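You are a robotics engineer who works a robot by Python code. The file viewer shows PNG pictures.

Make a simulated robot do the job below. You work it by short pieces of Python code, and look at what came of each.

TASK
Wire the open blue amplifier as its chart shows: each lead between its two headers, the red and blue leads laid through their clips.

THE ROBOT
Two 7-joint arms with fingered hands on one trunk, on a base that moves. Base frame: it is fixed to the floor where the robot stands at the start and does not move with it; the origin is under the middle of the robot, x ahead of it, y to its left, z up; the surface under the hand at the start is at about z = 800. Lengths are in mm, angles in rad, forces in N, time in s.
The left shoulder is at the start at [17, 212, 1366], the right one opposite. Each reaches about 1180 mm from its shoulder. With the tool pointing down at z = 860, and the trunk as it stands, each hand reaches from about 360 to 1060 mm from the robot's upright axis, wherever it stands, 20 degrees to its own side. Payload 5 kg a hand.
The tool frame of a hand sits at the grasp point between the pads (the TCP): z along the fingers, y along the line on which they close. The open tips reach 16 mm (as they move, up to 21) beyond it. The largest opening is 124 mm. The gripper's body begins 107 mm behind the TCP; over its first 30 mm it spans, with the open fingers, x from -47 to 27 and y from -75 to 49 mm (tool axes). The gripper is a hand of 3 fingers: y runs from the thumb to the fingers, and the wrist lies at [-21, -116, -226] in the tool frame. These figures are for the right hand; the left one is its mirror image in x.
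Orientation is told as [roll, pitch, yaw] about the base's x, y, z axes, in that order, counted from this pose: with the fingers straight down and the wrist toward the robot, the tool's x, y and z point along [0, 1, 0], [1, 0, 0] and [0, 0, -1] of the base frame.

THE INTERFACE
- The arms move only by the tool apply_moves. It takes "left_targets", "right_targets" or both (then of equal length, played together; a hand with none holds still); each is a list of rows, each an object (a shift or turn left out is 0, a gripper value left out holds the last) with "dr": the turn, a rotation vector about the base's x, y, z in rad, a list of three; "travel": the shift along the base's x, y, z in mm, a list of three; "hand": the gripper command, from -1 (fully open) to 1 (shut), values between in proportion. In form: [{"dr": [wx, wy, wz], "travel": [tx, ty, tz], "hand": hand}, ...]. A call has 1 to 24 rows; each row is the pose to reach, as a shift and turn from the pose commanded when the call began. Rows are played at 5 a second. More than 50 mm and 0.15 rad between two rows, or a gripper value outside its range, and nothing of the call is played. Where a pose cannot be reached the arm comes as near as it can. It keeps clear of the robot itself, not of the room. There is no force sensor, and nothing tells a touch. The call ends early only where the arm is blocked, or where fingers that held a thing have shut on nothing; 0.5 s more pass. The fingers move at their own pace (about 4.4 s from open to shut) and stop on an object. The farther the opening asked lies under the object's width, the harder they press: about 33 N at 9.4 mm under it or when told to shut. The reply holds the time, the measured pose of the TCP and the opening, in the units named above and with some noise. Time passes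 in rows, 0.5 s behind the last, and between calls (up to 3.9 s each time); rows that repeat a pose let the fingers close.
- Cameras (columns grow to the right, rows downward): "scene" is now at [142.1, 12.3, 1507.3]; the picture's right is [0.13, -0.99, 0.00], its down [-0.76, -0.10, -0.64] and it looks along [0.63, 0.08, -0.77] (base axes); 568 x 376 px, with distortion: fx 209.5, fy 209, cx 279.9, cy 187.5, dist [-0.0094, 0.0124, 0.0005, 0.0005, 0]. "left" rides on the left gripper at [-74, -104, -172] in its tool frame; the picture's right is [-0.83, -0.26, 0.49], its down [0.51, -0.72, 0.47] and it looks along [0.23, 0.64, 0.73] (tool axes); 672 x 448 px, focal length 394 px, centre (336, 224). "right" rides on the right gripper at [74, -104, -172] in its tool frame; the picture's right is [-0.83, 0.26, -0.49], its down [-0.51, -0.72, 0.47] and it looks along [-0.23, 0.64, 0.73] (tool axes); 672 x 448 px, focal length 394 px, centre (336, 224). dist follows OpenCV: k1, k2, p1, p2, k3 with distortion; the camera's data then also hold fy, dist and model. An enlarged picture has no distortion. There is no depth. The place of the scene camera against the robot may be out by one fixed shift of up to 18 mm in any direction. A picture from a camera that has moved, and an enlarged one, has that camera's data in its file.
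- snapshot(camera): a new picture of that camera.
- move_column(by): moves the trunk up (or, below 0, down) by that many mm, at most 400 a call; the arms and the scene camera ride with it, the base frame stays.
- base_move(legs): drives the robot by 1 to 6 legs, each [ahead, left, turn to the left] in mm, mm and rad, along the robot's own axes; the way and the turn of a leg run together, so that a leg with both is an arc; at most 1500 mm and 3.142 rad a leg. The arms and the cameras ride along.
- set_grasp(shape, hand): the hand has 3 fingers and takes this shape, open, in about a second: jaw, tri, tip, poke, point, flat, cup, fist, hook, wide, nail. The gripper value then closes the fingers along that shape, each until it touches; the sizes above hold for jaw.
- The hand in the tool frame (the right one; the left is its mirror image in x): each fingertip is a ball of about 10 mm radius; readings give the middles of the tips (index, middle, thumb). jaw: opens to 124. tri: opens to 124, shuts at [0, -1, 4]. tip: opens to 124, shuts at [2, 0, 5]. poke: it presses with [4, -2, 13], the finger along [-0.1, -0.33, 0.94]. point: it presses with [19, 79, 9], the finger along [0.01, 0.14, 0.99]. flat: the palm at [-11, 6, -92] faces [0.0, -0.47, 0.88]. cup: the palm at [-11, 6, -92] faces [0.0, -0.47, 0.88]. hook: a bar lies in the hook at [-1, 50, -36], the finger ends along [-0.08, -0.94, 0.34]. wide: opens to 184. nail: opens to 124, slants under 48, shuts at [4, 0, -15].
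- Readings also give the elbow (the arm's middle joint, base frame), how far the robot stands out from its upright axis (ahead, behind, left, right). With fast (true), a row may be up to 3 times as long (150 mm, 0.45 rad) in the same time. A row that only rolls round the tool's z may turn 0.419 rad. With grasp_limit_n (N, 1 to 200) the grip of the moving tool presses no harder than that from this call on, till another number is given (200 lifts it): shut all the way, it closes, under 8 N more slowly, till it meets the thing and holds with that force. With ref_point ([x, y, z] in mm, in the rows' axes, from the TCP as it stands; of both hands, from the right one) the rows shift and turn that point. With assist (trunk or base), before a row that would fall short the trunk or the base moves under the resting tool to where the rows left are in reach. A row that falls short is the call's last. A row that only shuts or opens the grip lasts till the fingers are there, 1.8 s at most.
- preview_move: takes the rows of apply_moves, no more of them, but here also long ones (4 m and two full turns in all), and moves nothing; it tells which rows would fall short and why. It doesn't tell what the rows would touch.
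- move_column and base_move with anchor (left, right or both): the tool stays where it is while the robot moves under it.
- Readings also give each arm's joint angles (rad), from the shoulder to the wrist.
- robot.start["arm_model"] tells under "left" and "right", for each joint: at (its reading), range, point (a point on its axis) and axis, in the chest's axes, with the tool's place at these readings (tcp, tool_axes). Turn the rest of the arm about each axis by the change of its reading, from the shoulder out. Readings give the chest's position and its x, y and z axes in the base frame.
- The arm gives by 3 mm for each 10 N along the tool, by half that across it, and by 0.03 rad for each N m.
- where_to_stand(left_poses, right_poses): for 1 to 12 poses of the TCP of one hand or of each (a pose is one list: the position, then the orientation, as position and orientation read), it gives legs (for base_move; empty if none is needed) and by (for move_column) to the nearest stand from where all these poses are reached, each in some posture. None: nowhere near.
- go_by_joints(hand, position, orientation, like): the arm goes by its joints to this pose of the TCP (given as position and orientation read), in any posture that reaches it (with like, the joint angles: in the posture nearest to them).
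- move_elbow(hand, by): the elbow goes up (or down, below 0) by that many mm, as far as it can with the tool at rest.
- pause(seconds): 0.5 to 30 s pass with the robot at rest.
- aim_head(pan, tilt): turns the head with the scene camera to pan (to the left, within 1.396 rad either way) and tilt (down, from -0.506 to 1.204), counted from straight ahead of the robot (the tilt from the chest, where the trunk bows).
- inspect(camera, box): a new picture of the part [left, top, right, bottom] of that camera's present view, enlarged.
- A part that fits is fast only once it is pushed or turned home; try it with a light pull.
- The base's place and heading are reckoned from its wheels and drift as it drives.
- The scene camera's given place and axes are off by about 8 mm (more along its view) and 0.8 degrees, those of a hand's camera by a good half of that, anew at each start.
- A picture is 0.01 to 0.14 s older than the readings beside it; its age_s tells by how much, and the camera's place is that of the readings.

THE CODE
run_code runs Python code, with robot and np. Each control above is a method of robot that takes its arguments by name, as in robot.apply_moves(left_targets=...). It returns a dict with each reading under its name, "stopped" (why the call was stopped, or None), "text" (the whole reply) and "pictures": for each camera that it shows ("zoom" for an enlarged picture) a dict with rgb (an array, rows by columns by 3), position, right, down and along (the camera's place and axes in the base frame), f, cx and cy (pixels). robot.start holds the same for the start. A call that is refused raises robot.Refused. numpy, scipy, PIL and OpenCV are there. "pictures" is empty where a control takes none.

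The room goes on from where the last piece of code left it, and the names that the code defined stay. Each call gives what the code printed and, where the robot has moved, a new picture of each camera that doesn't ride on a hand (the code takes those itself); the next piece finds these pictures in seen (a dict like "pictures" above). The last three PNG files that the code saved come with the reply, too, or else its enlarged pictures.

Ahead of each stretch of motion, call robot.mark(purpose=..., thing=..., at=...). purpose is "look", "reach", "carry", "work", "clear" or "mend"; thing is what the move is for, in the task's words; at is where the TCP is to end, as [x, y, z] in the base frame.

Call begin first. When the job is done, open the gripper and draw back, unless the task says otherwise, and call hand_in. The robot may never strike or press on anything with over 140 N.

Request:
begin()

```text
The code runs in /workdir/runs/start0.
t: 0.0
left_position: [573.4, 355.0, 1094.8]
left_orientation: [-0.001, 0.002, -0.001]
left_width: 123.7
left_shape: jaw
left_fingertips: [[-8.6, 71.2, 3.7], [15.8, 70.3, 5.1], [-0.6, -72.1, 2.0]]
left_joint angles: [0.511, 1.002, -0.169, 2.224, 0.831, -1.534, 0.625]
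left_elbow: [134.6, 611.6, 1129.8]
right_position: [665.6, -195.1, 1142.4]
right_orientation: [0.0, -0.001, 0.002]
right_width: 123.6
right_shape: jaw
right_fingertips: [[9.1, 71.9, 3.9], [-16.0, 71.3, 5.4], [0.3, -71.9, 1.9]]
right_joint angles: [0.798, 0.225, -0.147, 2.068, 0.241, -1.995, 0.257]
right_elbow: [316.6, -312.3, 1004.8]
trunk travel left (down, up): [-549.0, 15.0]
robot x, y, heading: [-0.6, 0.4, 0.002]
stands out: [761.0, 260.0, 709.0, 386.0]
chest position: [-3.4, 0.1, 1370.3]
chest axes: [[0.9839, 0.0, -0.1788], [0.0, 1.0, 0.0], [0.1788, 0.0, 0.9839]]
head pan, tilt: [0.129, 0.878]
at 0 s; pictures: scene
```

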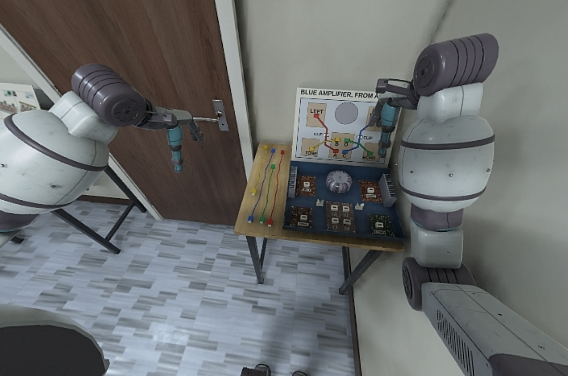

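```python
from PIL import Image
import cv2, json
def save(p,name):
    Image.fromarray(np.asarray(p['rgb']).astype(np.uint8)).save(name)
print(robot.start.keys())
r=robot.inspect(camera='scene',box=[285,80,405,170]);p=r['pictures']['zoom'];save(p,'a.png');print({k:v for k,v in p.items() if k!='rgb'},p['rgb'].shape)
r=robot.inspect(camera='scene',box=[275,155,410,245]);save(r['pictures']['zoom'],'b.png')
r=robot.inspect(camera='scene',box=[220,140,330,240]);save(r['pictures']['zoom'],'c.png')
print(r['text'])
print(robot.start['arm_model'])
```

```text
dict_keys(['stopped', 'text', 't', 'left_position', 'left_orientation', 'left_width', 'left_shape', 'left_fingertips', 'left_joint angles', 'left_elbow', 'right_position', 'right_orientation', 'right_width', 'right_shape', 'right_fingertips', 'right_joint angles', 'right_elbow', 'trunk travel left (down, up)', 'robot x, y, heading', 'stands out', 'chest position', 'chest axes', 'head pan, tilt', 'pictures', 'arm_model'])
{'position': array([ 142.1,   12.3, 1507.3]), 'right': array([ 0.1293, -0.9916,  0.    ]), 'down': array([-0.7627, -0.0994, -0.639 ]), 'along': array([ 0.6337,  0.0826, -0.7692]), 'f': 871.9, 'cx': 12.7, 'cy': 449.4, 'age_s': 0.03} (377, 568, 3)
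3.75 times; it has an f, cx and cy of its own
{'left': {'at': [0.51103, 1.00182, -0.16912, 2.2239, 0.8306, -1.53345, 0.62483], 'range': [[-1.15192, 2.96706], [-0.40143, 2.56563], [-2.56563, 2.56563], [0.03491, 2.51327], [-2.86234, 2.86234], [-2.00713, 2.00713], [-3.00197, 3.00197]], 'point': [[20.0, 127.9, 0.0], [20.0, 211.7, 0.0], [57.8, 332.6, -67.5], [179.4, 611.5, -212.0], [288.9, 551.0, -137.0], [462.4, 375.6, 34.3], [502.8, 375.6, -3.1]], 'axis': [[0.0, -1.0, 0.0], [0.8722, 0.0, 0.4891], [-0.2635, -0.8424, 0.47], [0.2593, -0.5311, -0.8066], [-0.5778, 0.584, -0.5702], [-0.3965, -0.8115, -0.4293], [-0.7345, 0.0, 0.6786]], 'slides': [False, False, False, False, False, False, False], 'tcp': [616.5, 354.3, -167.0], 'tool_axes': [[-0.0005, 1.0, -0.0004], [0.984, 0.0005, 0.1783], [0.1783, -0.0004, -0.984]]}, 'right': {'at': [0.79762, 0.2255, -0.14643, 2.06752, 0.24051, -1.99509, 0.25709], 'range': [[-1.15192, 2.96706], [-0.40143, 2.56563], [-2.56563, 2.56563], [0.03491, 2.51327], [-2.86234, 2.86234], [-2.00713, 2.00713], [-3.00197, 3.00197]], 'point': [[20.0, -128.0, 0.0], [20.0, -211.7, 0.0], [120.1, -243.8, -97.7], [379.4, -313.6, -301.0], [455.4, -285.5, -179.8], [544.1, -215.9, 98.5], [584.5, -215.9, 61.2]], 'axis': [[0.0, -1.0, 0.0], [-0.6984, 0.0, -0.7157], [0.6976, -0.2235, -0.6807], [-0.0564, -0.9643, 0.2589], [0.2955, 0.2316, 0.9269], [0.1724, -0.9672, 0.1867], [0.7347, 0.0, -0.6784]], 'slides': [False, False, False, False, False, False, False], 'tcp': [698.3, -194.6, -102.7], 'tool_axes': [[0.0001, 1.0, 0.0001], [0.984, -0.0001, 0.1784], [0.1784, 0.0001, -0.984]]}}
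at 0 s; pictures: a.png, b.png, c.png
```

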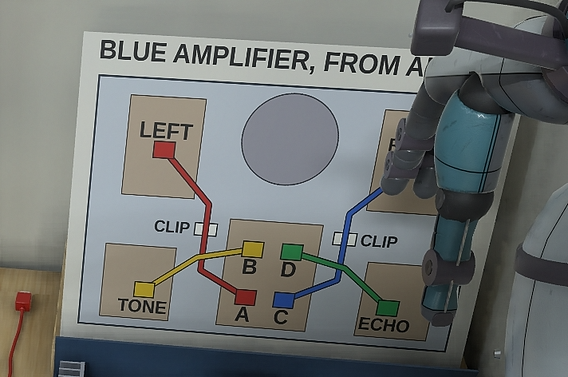

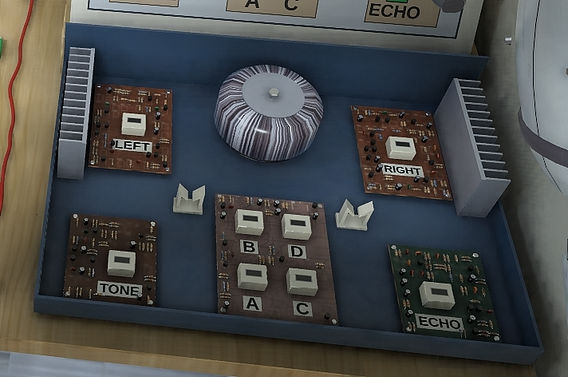

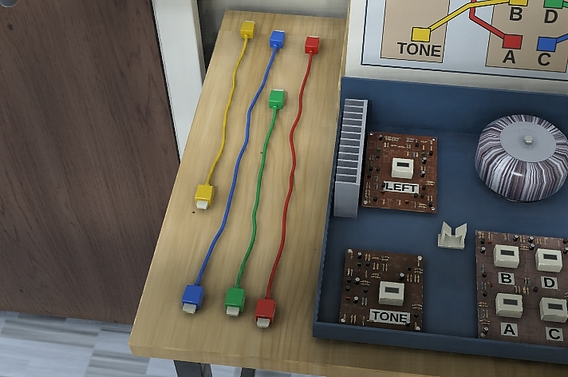

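```python
def zoom(cam,box,name,scale=2):
    r=robot.inspect(camera=cam,box=box);p=r['pictures']['zoom']
    im=Image.fromarray(np.asarray(p['rgb']).astype(np.uint8))
    if scale!=1: im=im.resize((int(im.width*scale),int(im.height*scale)),Image.BICUBIC)
    im.save(name);return p
def snap(cam,name,scale=1.5):
    r=robot.snapshot(camera=cam);p=r['pictures'][cam]
    im=Image.fromarray(np.asarray(p['rgb']).astype(np.uint8))
    if scale!=1: im=im.resize((int(im.width*scale),int(im.height*scale)),Image.BICUBIC)
    im.save(name);return p
z1=zoom('scene',[238,205,283,235],'a.png')
pl0=snap('left','b.png');pr0=snap('right','c.png')
print({k:v for k,v in pr0.items() if k!='rgb'})
print({k:v for k,v in pl0.items() if k!='rgb'})
```

```text
{'position': array([ 561. , -120.9, 1316.1]), 'right': array([ 0.2618, -0.8302,  0.4921]), 'down': array([-0.7218, -0.5069, -0.4713]), 'along': array([ 0.6406, -0.2318, -0.732 ]), 'f': 394.1, 'cx': 336.0, 'cy': 224.0, 'age_s': 0.024}
{'position': array([ 469.9,  280.8, 1266. ]), 'right': array([-0.2614, -0.8297, -0.4931]), 'down': array([-0.7219,  0.5071, -0.4709]), 'along': array([ 0.6408,  0.2329, -0.7316]), 'f': 394.1, 'cx': 336.0, 'cy': 224.0, 'age_s': 0.038}
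at 0 s; pictures: a.png, b.png, c.png
```

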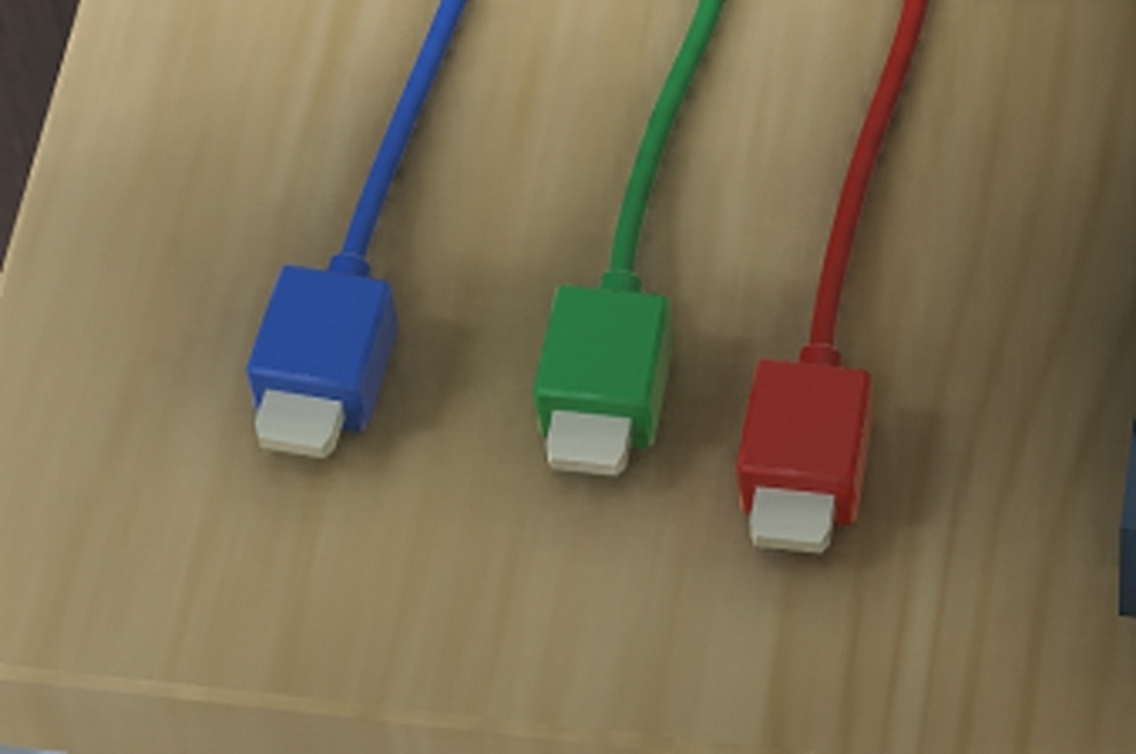

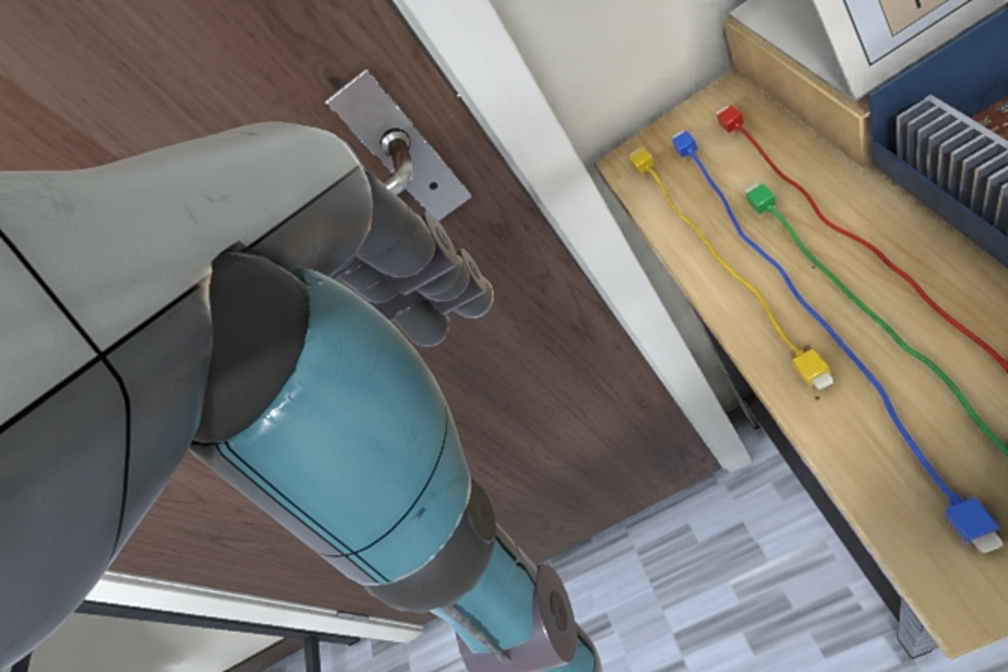

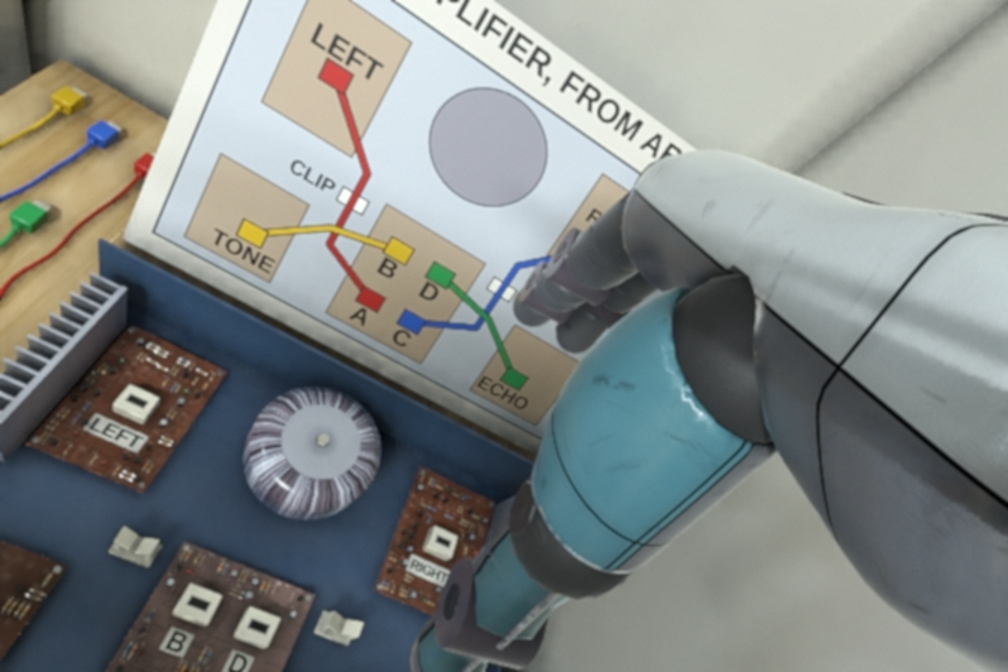

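```python
def ray(p,u,v):
    if 'dist' in p and p['dist'] is not None:
        K=np.array([[p['f'],0,p['cx']],[0,p.get('fy',p['f']),p['cy']],[0,0,1]])
        x,y=cv2.undistortPoints(np.array([[[u,v]]],float),K,np.array(p['dist'],float))[0,0]
    else:
        x=(u-p['cx'])/p['f'];y=(v-p['cy'])/p['f']
    d=np.array(p['along'])+x*np.array(p['right'])+y*np.array(p['down'])
    return np.array(p['position'],float),d/np.linalg.norm(d)
def proj(p,X):
    d=np.array(X,float)-p['position']
    z=d@p['along']
    return np.array([p['cx']+p['f']*(d@p['right'])/z,p['cy']+p['f']*(d@p['down'])/z])
def onz(p,u,v,z):
    o,d=ray(p,u,v);return o+d*(z-o[2])/d[2]
def tri(*obs):
    A=np.zeros((3,3));b=np.zeros(3);rs=[]
    for p,u,v in obs:
        o,d=ray(p,u,v);M=np.eye(3)-np.outer(d,d);A+=M;b+=M@o;rs.append((o,M))
    X=np.linalg.solve(A,b)
    return X,[round(float(np.linalg.norm(M@(X-o))),1) for o,M in rs]
np.set_printoptions(precision=2,suppress=True)
zs1=zoom('scene',[310,193,370,233],'a.png')
zr1=zoom('right',[60,328,240,448],'b.png')
zr2=zoom('right',[65,335,155,395],'c.png')
print(zr1['rgb'].shape, zs1['rgb'].shape)
```

```text
(448, 672, 3) (377, 568, 3)
at 0 s; pictures: a.png, b.png, c.png
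```

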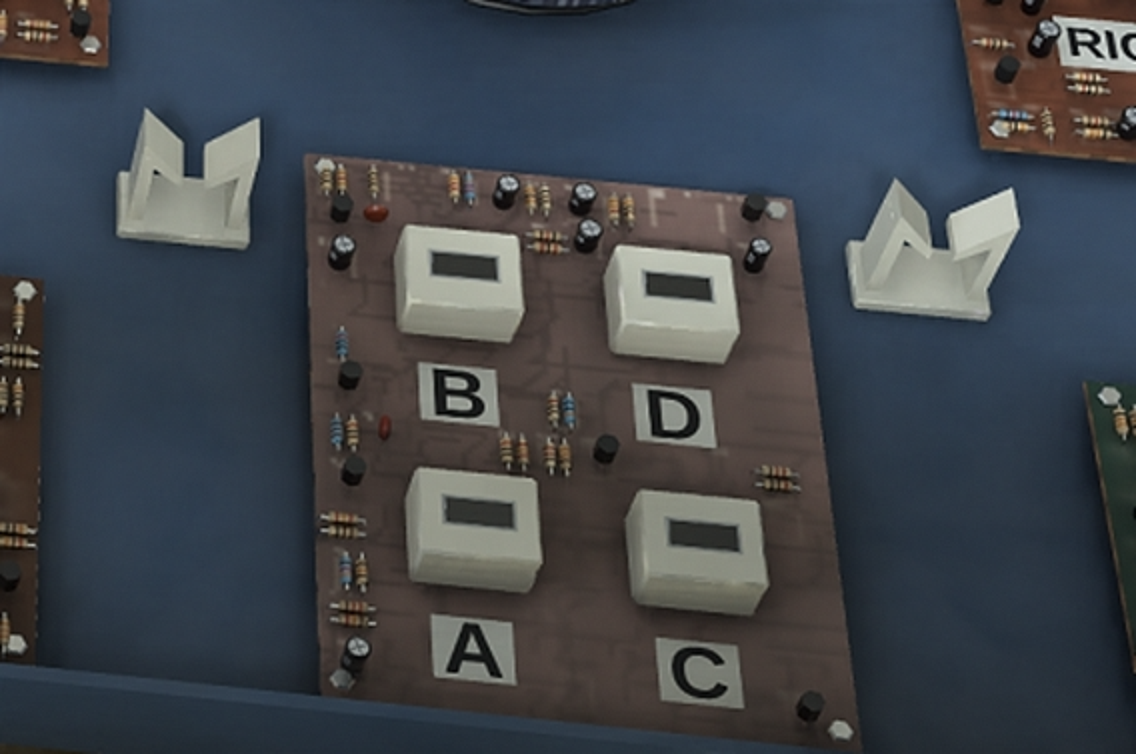

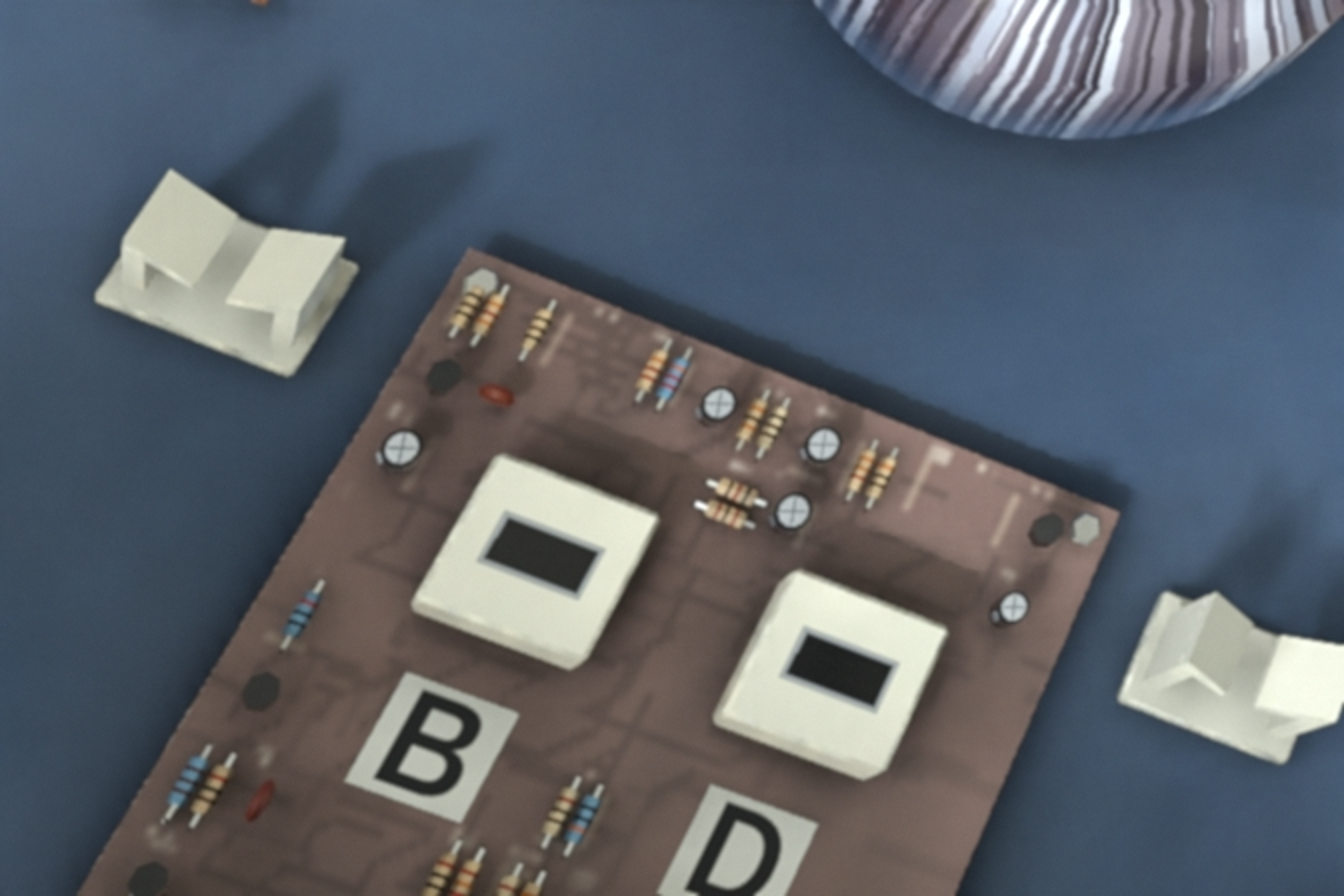

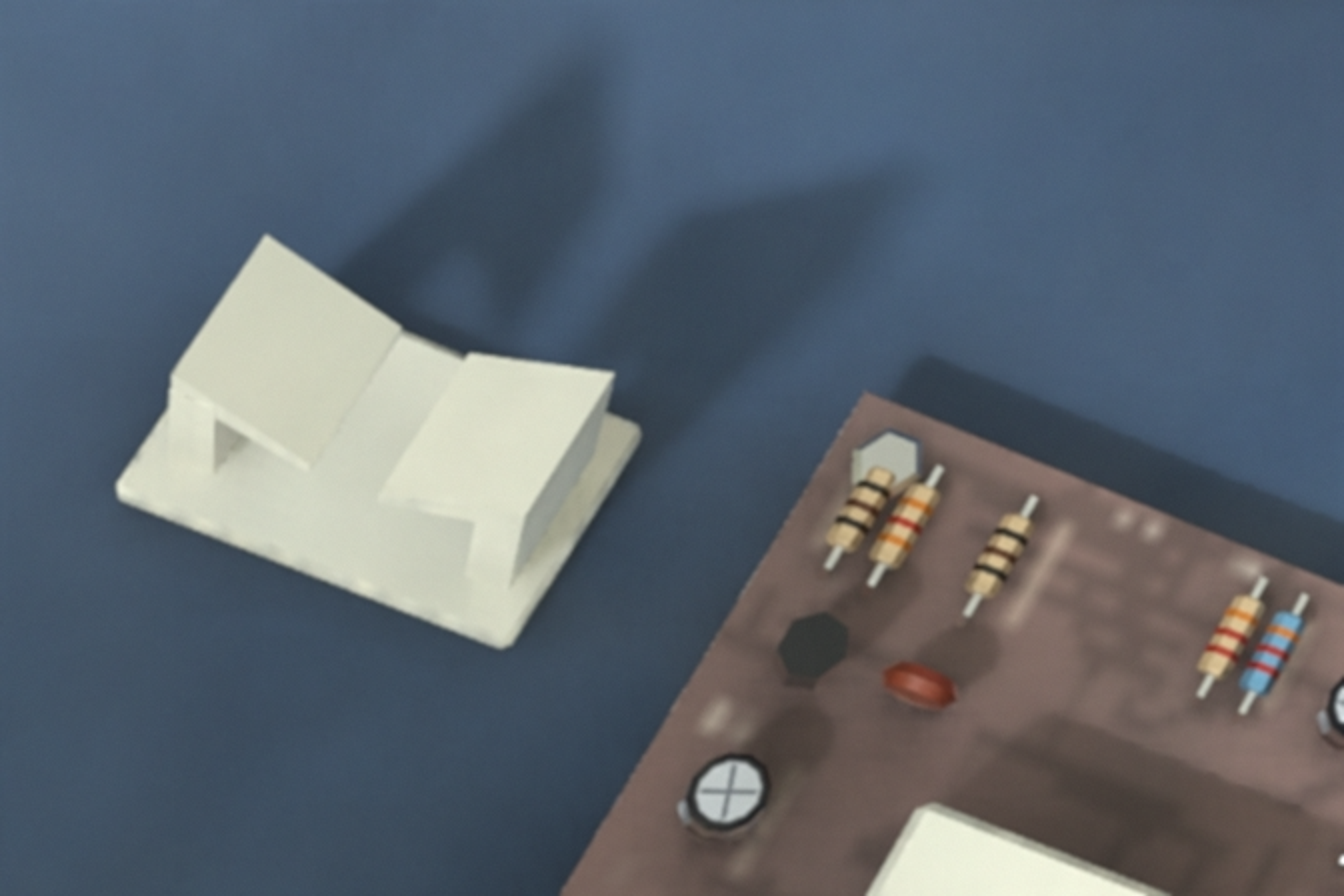

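```python
def T(*obs): return tri(*[(p,u/2,v/2) for p,u,v in obs])
for n,a,b in [('B',(464,266),(541,553)),('D',(679,287),(840,669)),('board FL',(305,154),(471,247)),('board FR',(793,198),(1121,513)),
  ('clipL tl',(147,108),(171,170)),('clipL tr',(260,118),(346,237)),('clipL base nl',(117,231),(96,297)),('clipL base nr',(248,243),(290,374)),
  ('lipL near',(182,182),(191,285)),('lipR near',(204,184),(228,301)),('lipL far',(184,143),(238,216)),('lipR far',(205,145),(271,228)),
  ('clipR tl',(896,178),(1215,592))]:
    print(n,*T((zs1,*a),(zr1,*b)))
zs2=zoom('scene',[255,143,300,173],'a.png')
zl1=zoom('left',[405,55,540,145],'b.png')
zr3=zoom('right',[0,50,165,160],'c.png')
```

```text
B [ 633.32 -137.01  825.19] [3.2, 3.2]
D [ 634.97 -181.63  823.08] [3.3, 3.3]
board FL [ 666.99 -106.39  813.96] [3.2, 3.2]
board FR [ 671.4  -211.51  809.5 ] [3.4, 3.4]
clipL tl [654.92 -68.95 840.53] [3.1, 3.1]
clipL tr [656.39 -92.65 839.06] [3.2, 3.2]
clipL base nl [642.75 -67.06 811.75] [2.7, 2.7]
clipL base nr [643.45 -94.68 811.44] [3.0, 3.0]
lipL near [645.75 -78.29 827.89] [3.0, 3.0]
lipR near [645.94 -83.19 827.51] [2.7, 2.7]
lipL far [655.44 -78.35 828.88] [3.1, 3.1]
lipR far [655.83 -82.84 828.4 ] [3.1, 3.1]
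clipR tl [ 661.81 -225.72  832.58] [3.6, 3.6]
at 0 s; pictures: a.png, b.png, c.png
```

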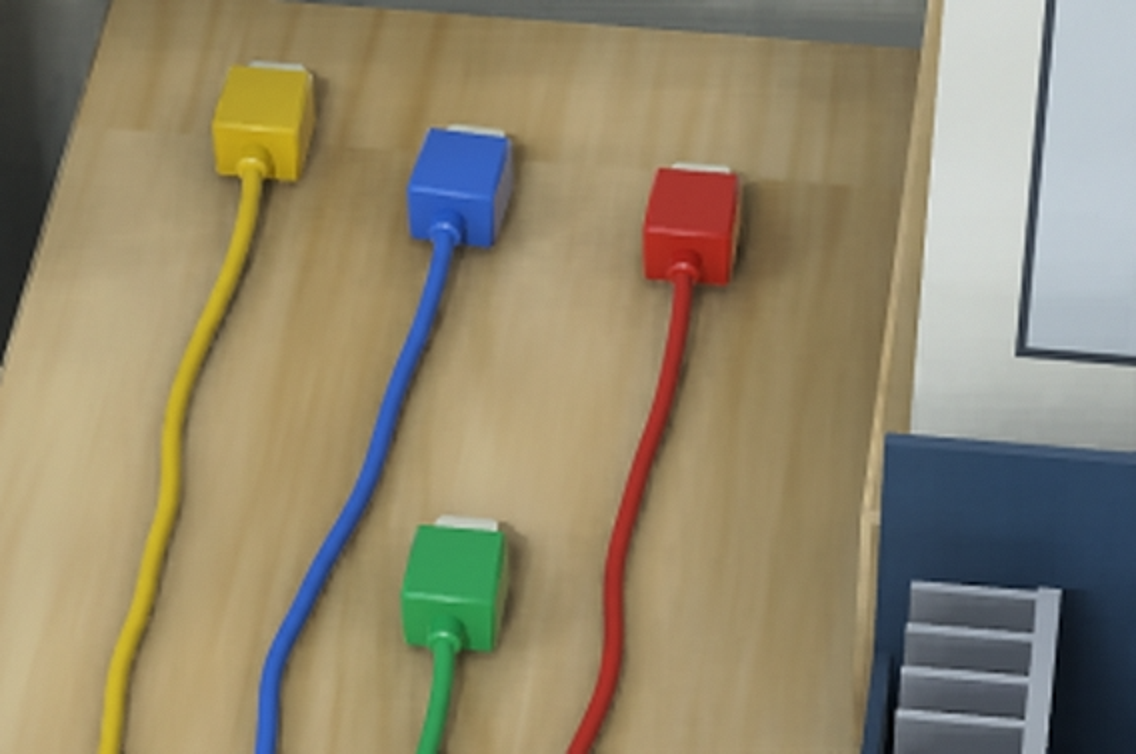

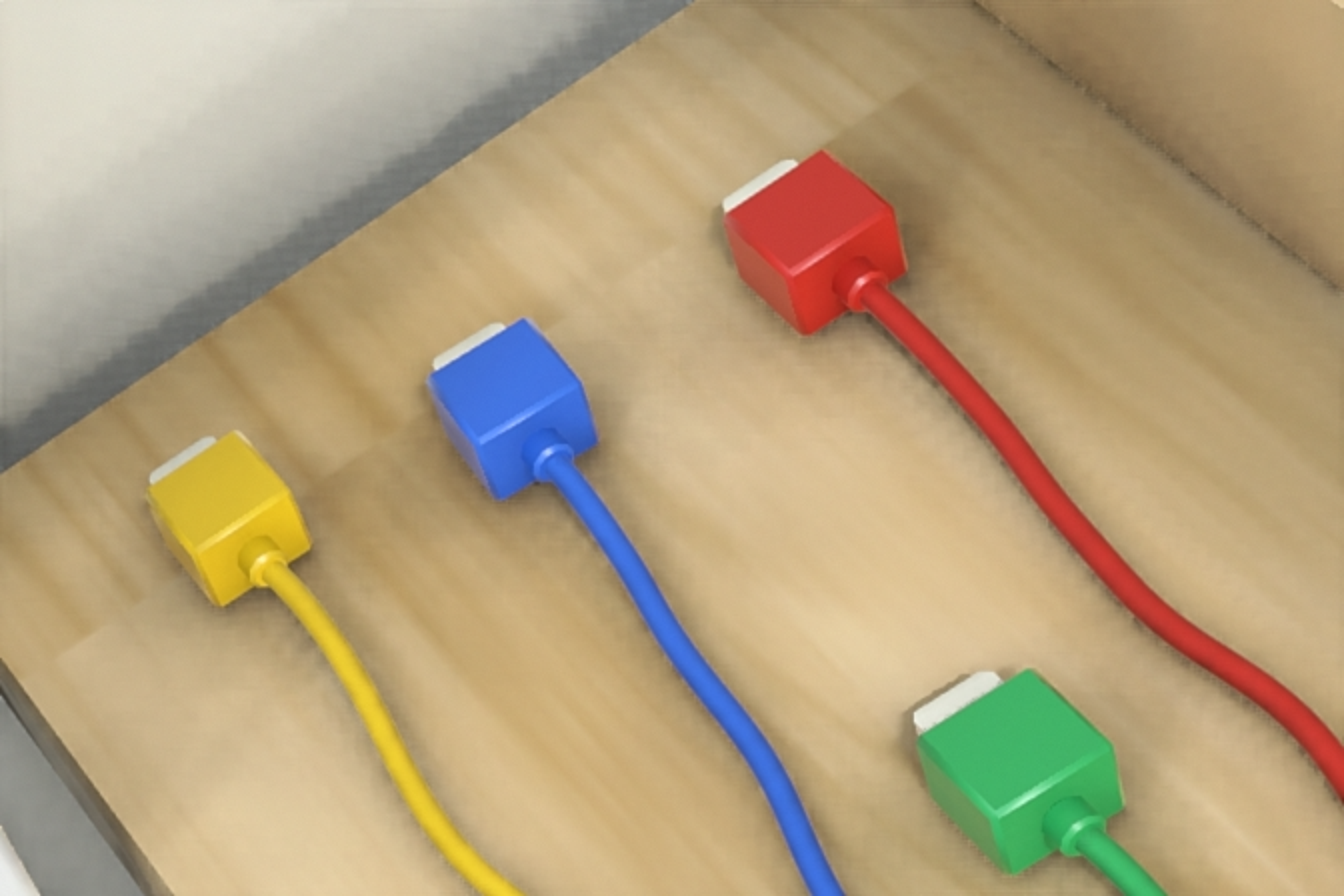

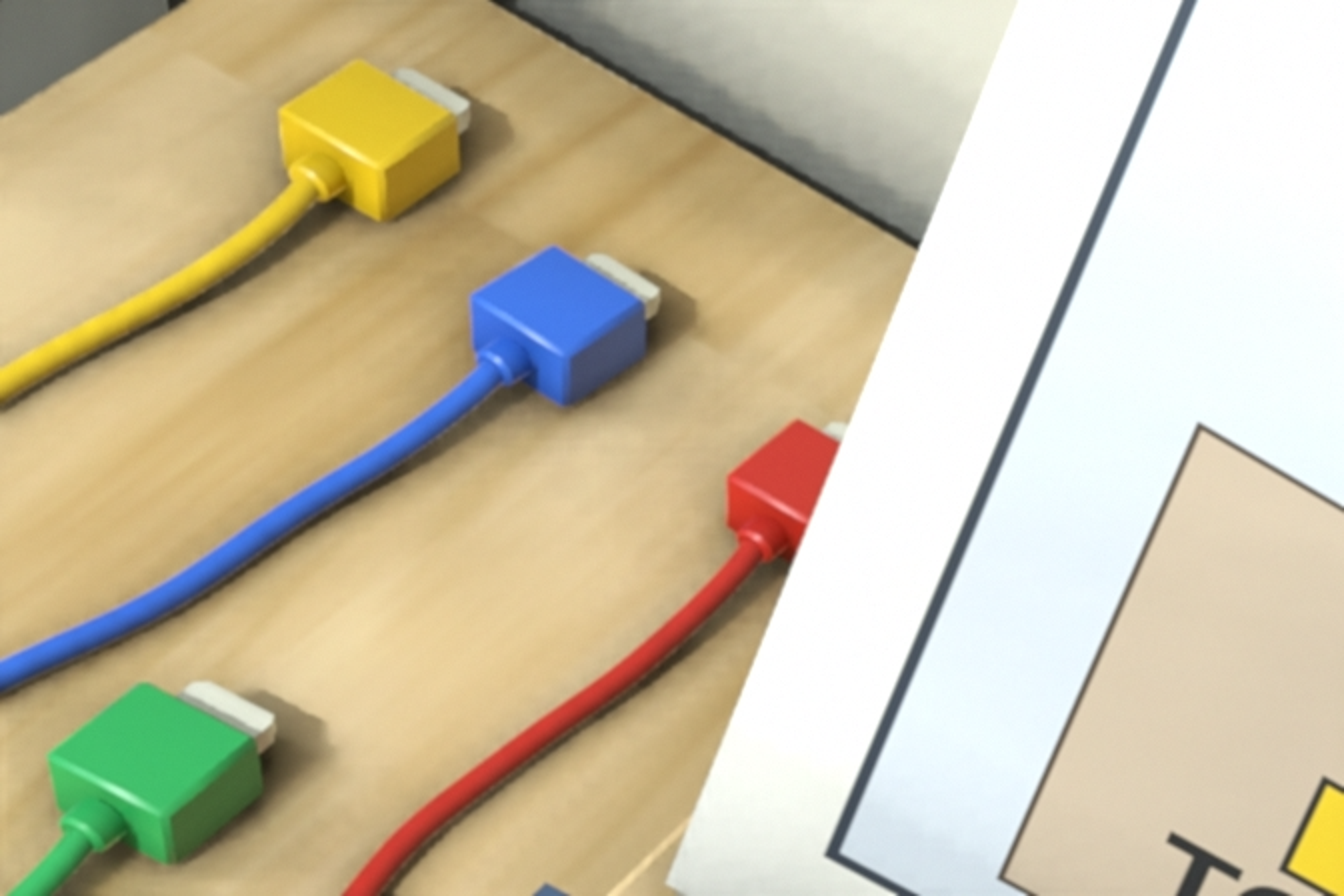

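```python
for n,a,b,c in [('Y near-left top',(214,120),(194,548),(280,110)),('Y near-right top',(298,125),(291,491),(383,170)),('Y far-left top',(229,66),(147,491),(358,58)),('Y far right',(311,70),(238,430),(458,116)),
 ('B near-left top',(409,184),(480,445),(471,297)),('B nr top',(495,190),(582,381),(566,357)),('B fl',(430,128),(428,377),(553,246)),('B fr',(512,134),(527,317),(646,303)),
 ('G nl top',(402,591),(1000,811),(49,757)),('G nr top',(495,597),(1113,743),(165,822)),('G fl',(417,525),(917,736),(145,682)),('G fr',(506,531),(1031,668),(257,742))]:
    print(n,*T((zs2,*a),(zl1,*b),(zr3,*c)),*T((zl1,*b),(zr3,*c)))
zl2=zoom('left',[492,215,672,385],'a.png')
zs3=zoom('scene',[230,180,305,240],'b.png')
zr4=zoom('right',[0,150,240,340],'c.png')
print(zl2['rgb'].shape,zs3['rgb'].shape,zr4['rgb'].shape)
```

```text
Y near-left top [968.47 212.52 813.41] [7.2, 7.3, 4.5] [968.22 216.13 814.9 ] [4.7, 4.7]
Y near-right top [969.11 195.28 812.7 ] [7.1, 6.7, 4.4] [968.73 198.95 813.93] [4.3, 4.3]
Y far-left top [987.2  212.98 812.91] [7.6, 7.2, 4.2] [986.97 216.66 814.68] [4.4, 4.4]
Y far right [988.04 195.89 812.62] [7.5, 7.0, 4.3] [987.66 199.55 814.36] [4.4, 4.4]
B near-left top [954.32 169.47 812.71] [6.8, 6.1, 4.1] [953.71 172.86 814.47] [3.8, 3.8]
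B nr top [953.36 151.98 813.43] [7.0, 6.1, 4.4] [952.61 155.53 815.07] [3.9, 3.9]
B fl [973.53 168.54 812.5 ] [7.4, 6.8, 4.3] [972.87 172.1  814.77] [4.2, 4.2]
B fr [973.03 151.47 812.69] [7.3, 6.4, 4.3] [972.23 155.06 814.86] [3.9, 3.9]
G nl top [838.03 150.6  812.33] [4.8, 4.4, 3.2] [837.5  153.04 813.82] [2.9, 2.9]
G nr top [838.51 133.48 811.82] [5.1, 4.6, 3.7] [837.89 136.23 812.99] [3.1, 3.1]
G fl [857.91 151.42 811.11] [5.4, 4.9, 3.5] [857.3  154.12 813.01] [3.1, 3.1]
G fr [858.01 134.33 811.21] [5.4, 4.6, 3.5] [857.33 137.1  813.01] [2.9, 2.9]
(448, 672, 3) (377, 568, 3) (448, 672, 3)
at 0 s; pictures: a.png, b.png, c.png
```

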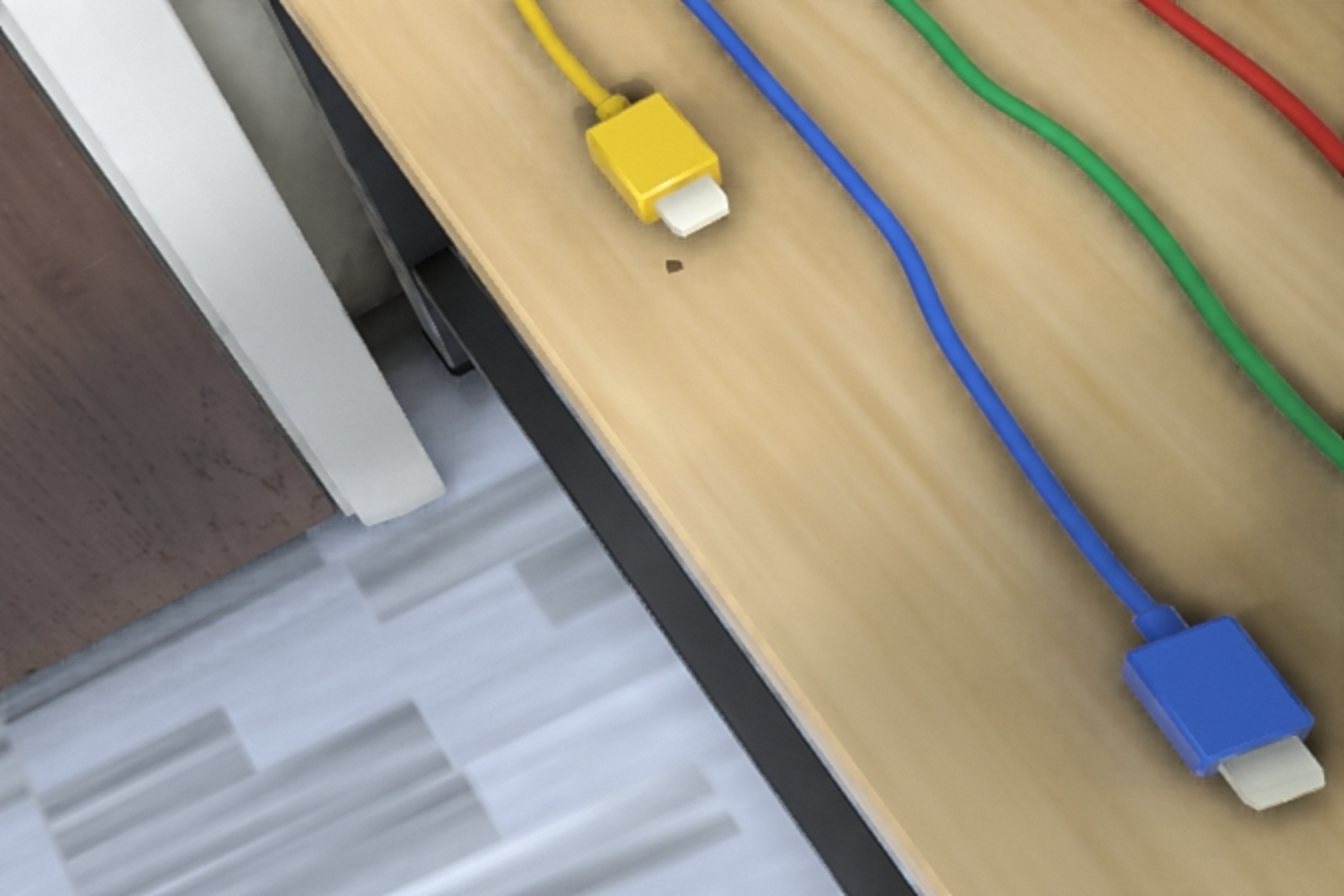

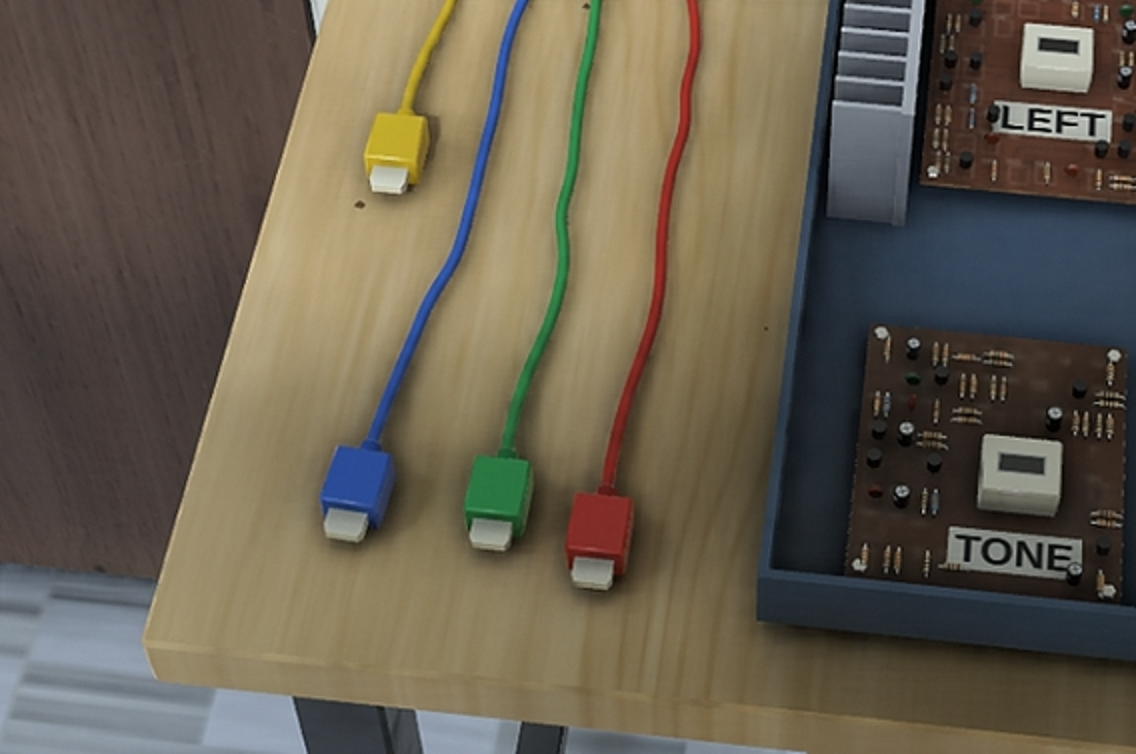

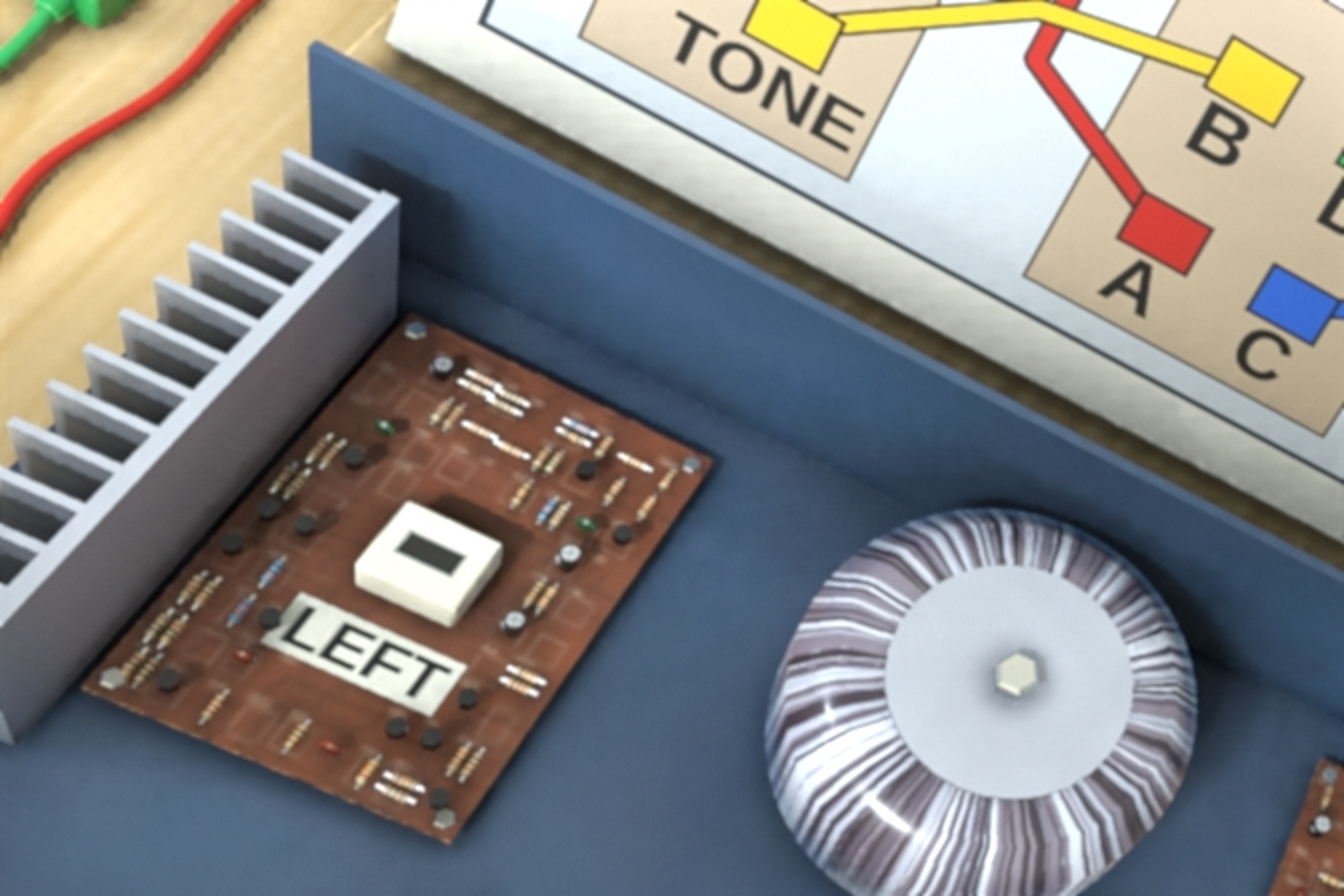

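```python
zs4=zoom('scene',[282,150,362,203],'a.png')
zs5=zoom('scene',[330,165,430,245],'b.png')
zr5=zoom('right',[220,290,400,448],'c.png')
```

```text
at 0 s; pictures: a.png, b.png, c.png
```

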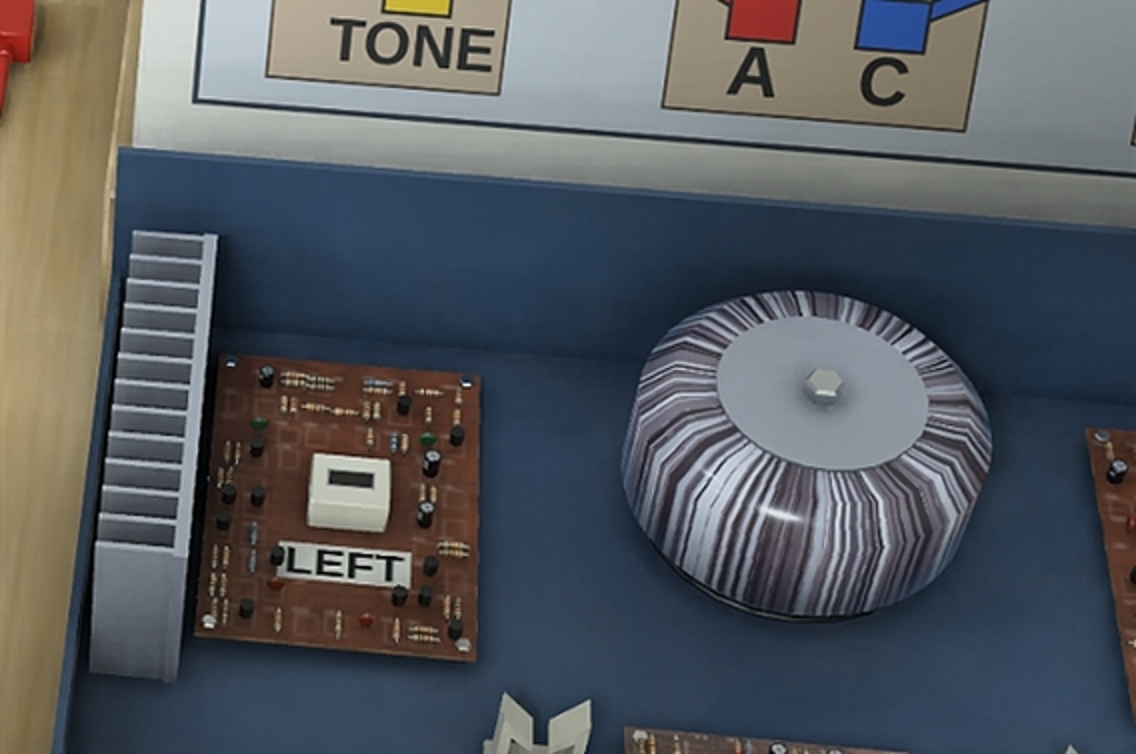

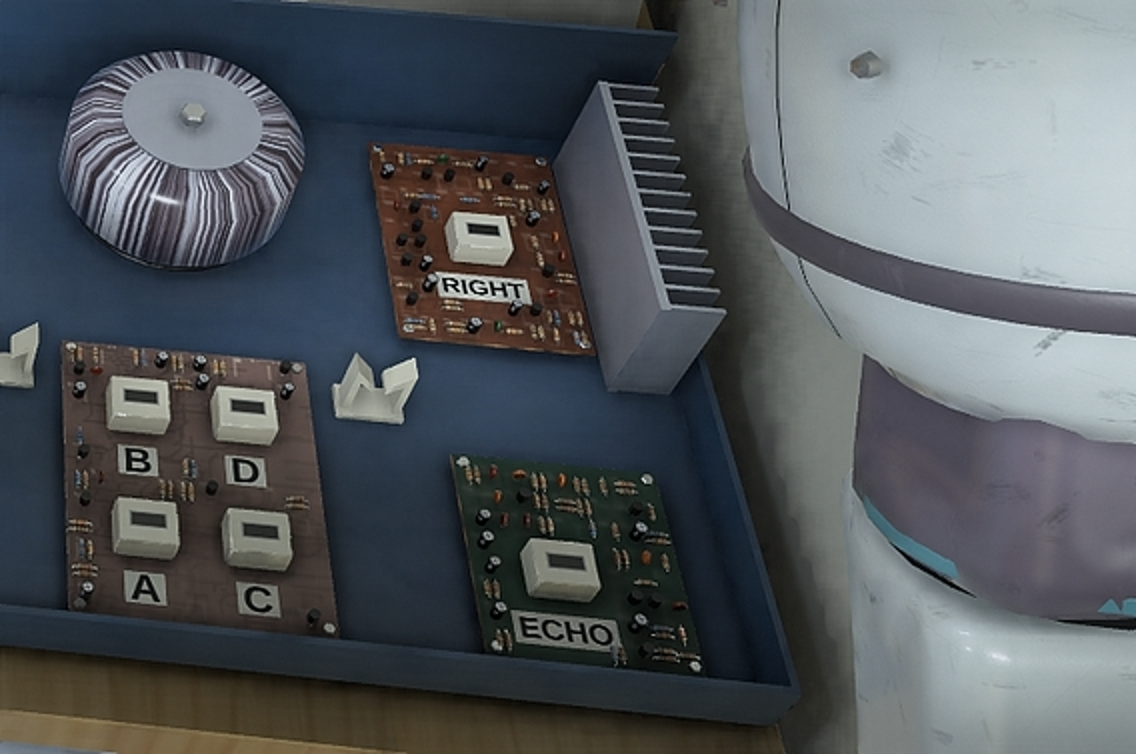

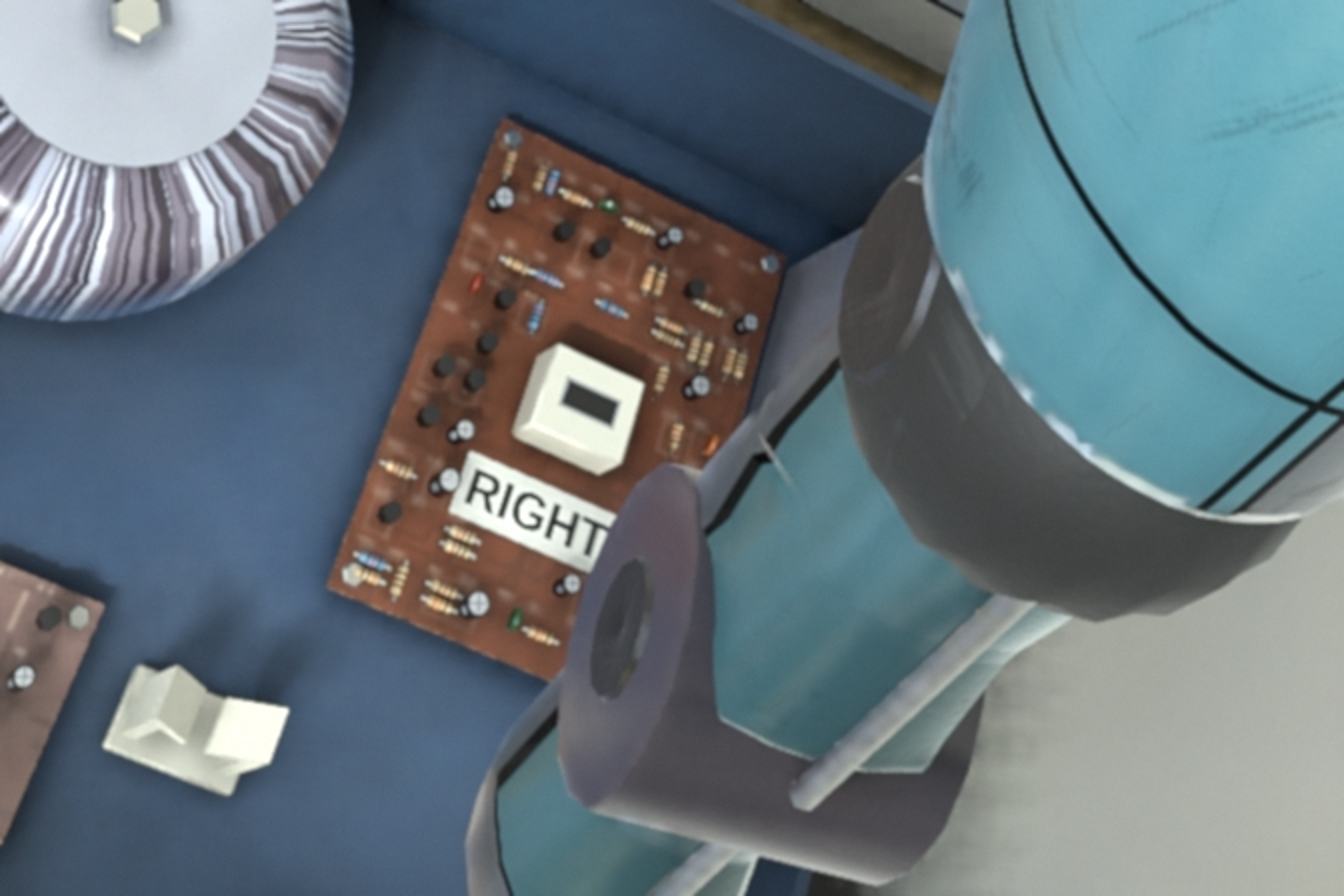

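```python
zs6=zoom('scene',[270,75,420,175],'a.png')
zl3=zoom('left',[440,0,672,180],'b.png')
ps0=snap('scene','c.png',2)
print({k:v for k,v in ps0.items() if k!='rgb'})
```

```text
{'position': array([ 142.1,   12.3, 1507.3]), 'right': array([ 0.13, -0.99,  0.  ]), 'down': array([-0.76, -0.1 , -0.64]), 'along': array([ 0.63,  0.08, -0.77]), 'f': 209.5, 'cx': 279.9, 'cy': 187.5, 'fy': 209.0, 'dist': array([-0.01,  0.01,  0.  ,  0.  ,  0.  ]), 'model': 'radial', 'age_s': 0.03}
at 0 s; pictures: a.png, b.png, c.png
```

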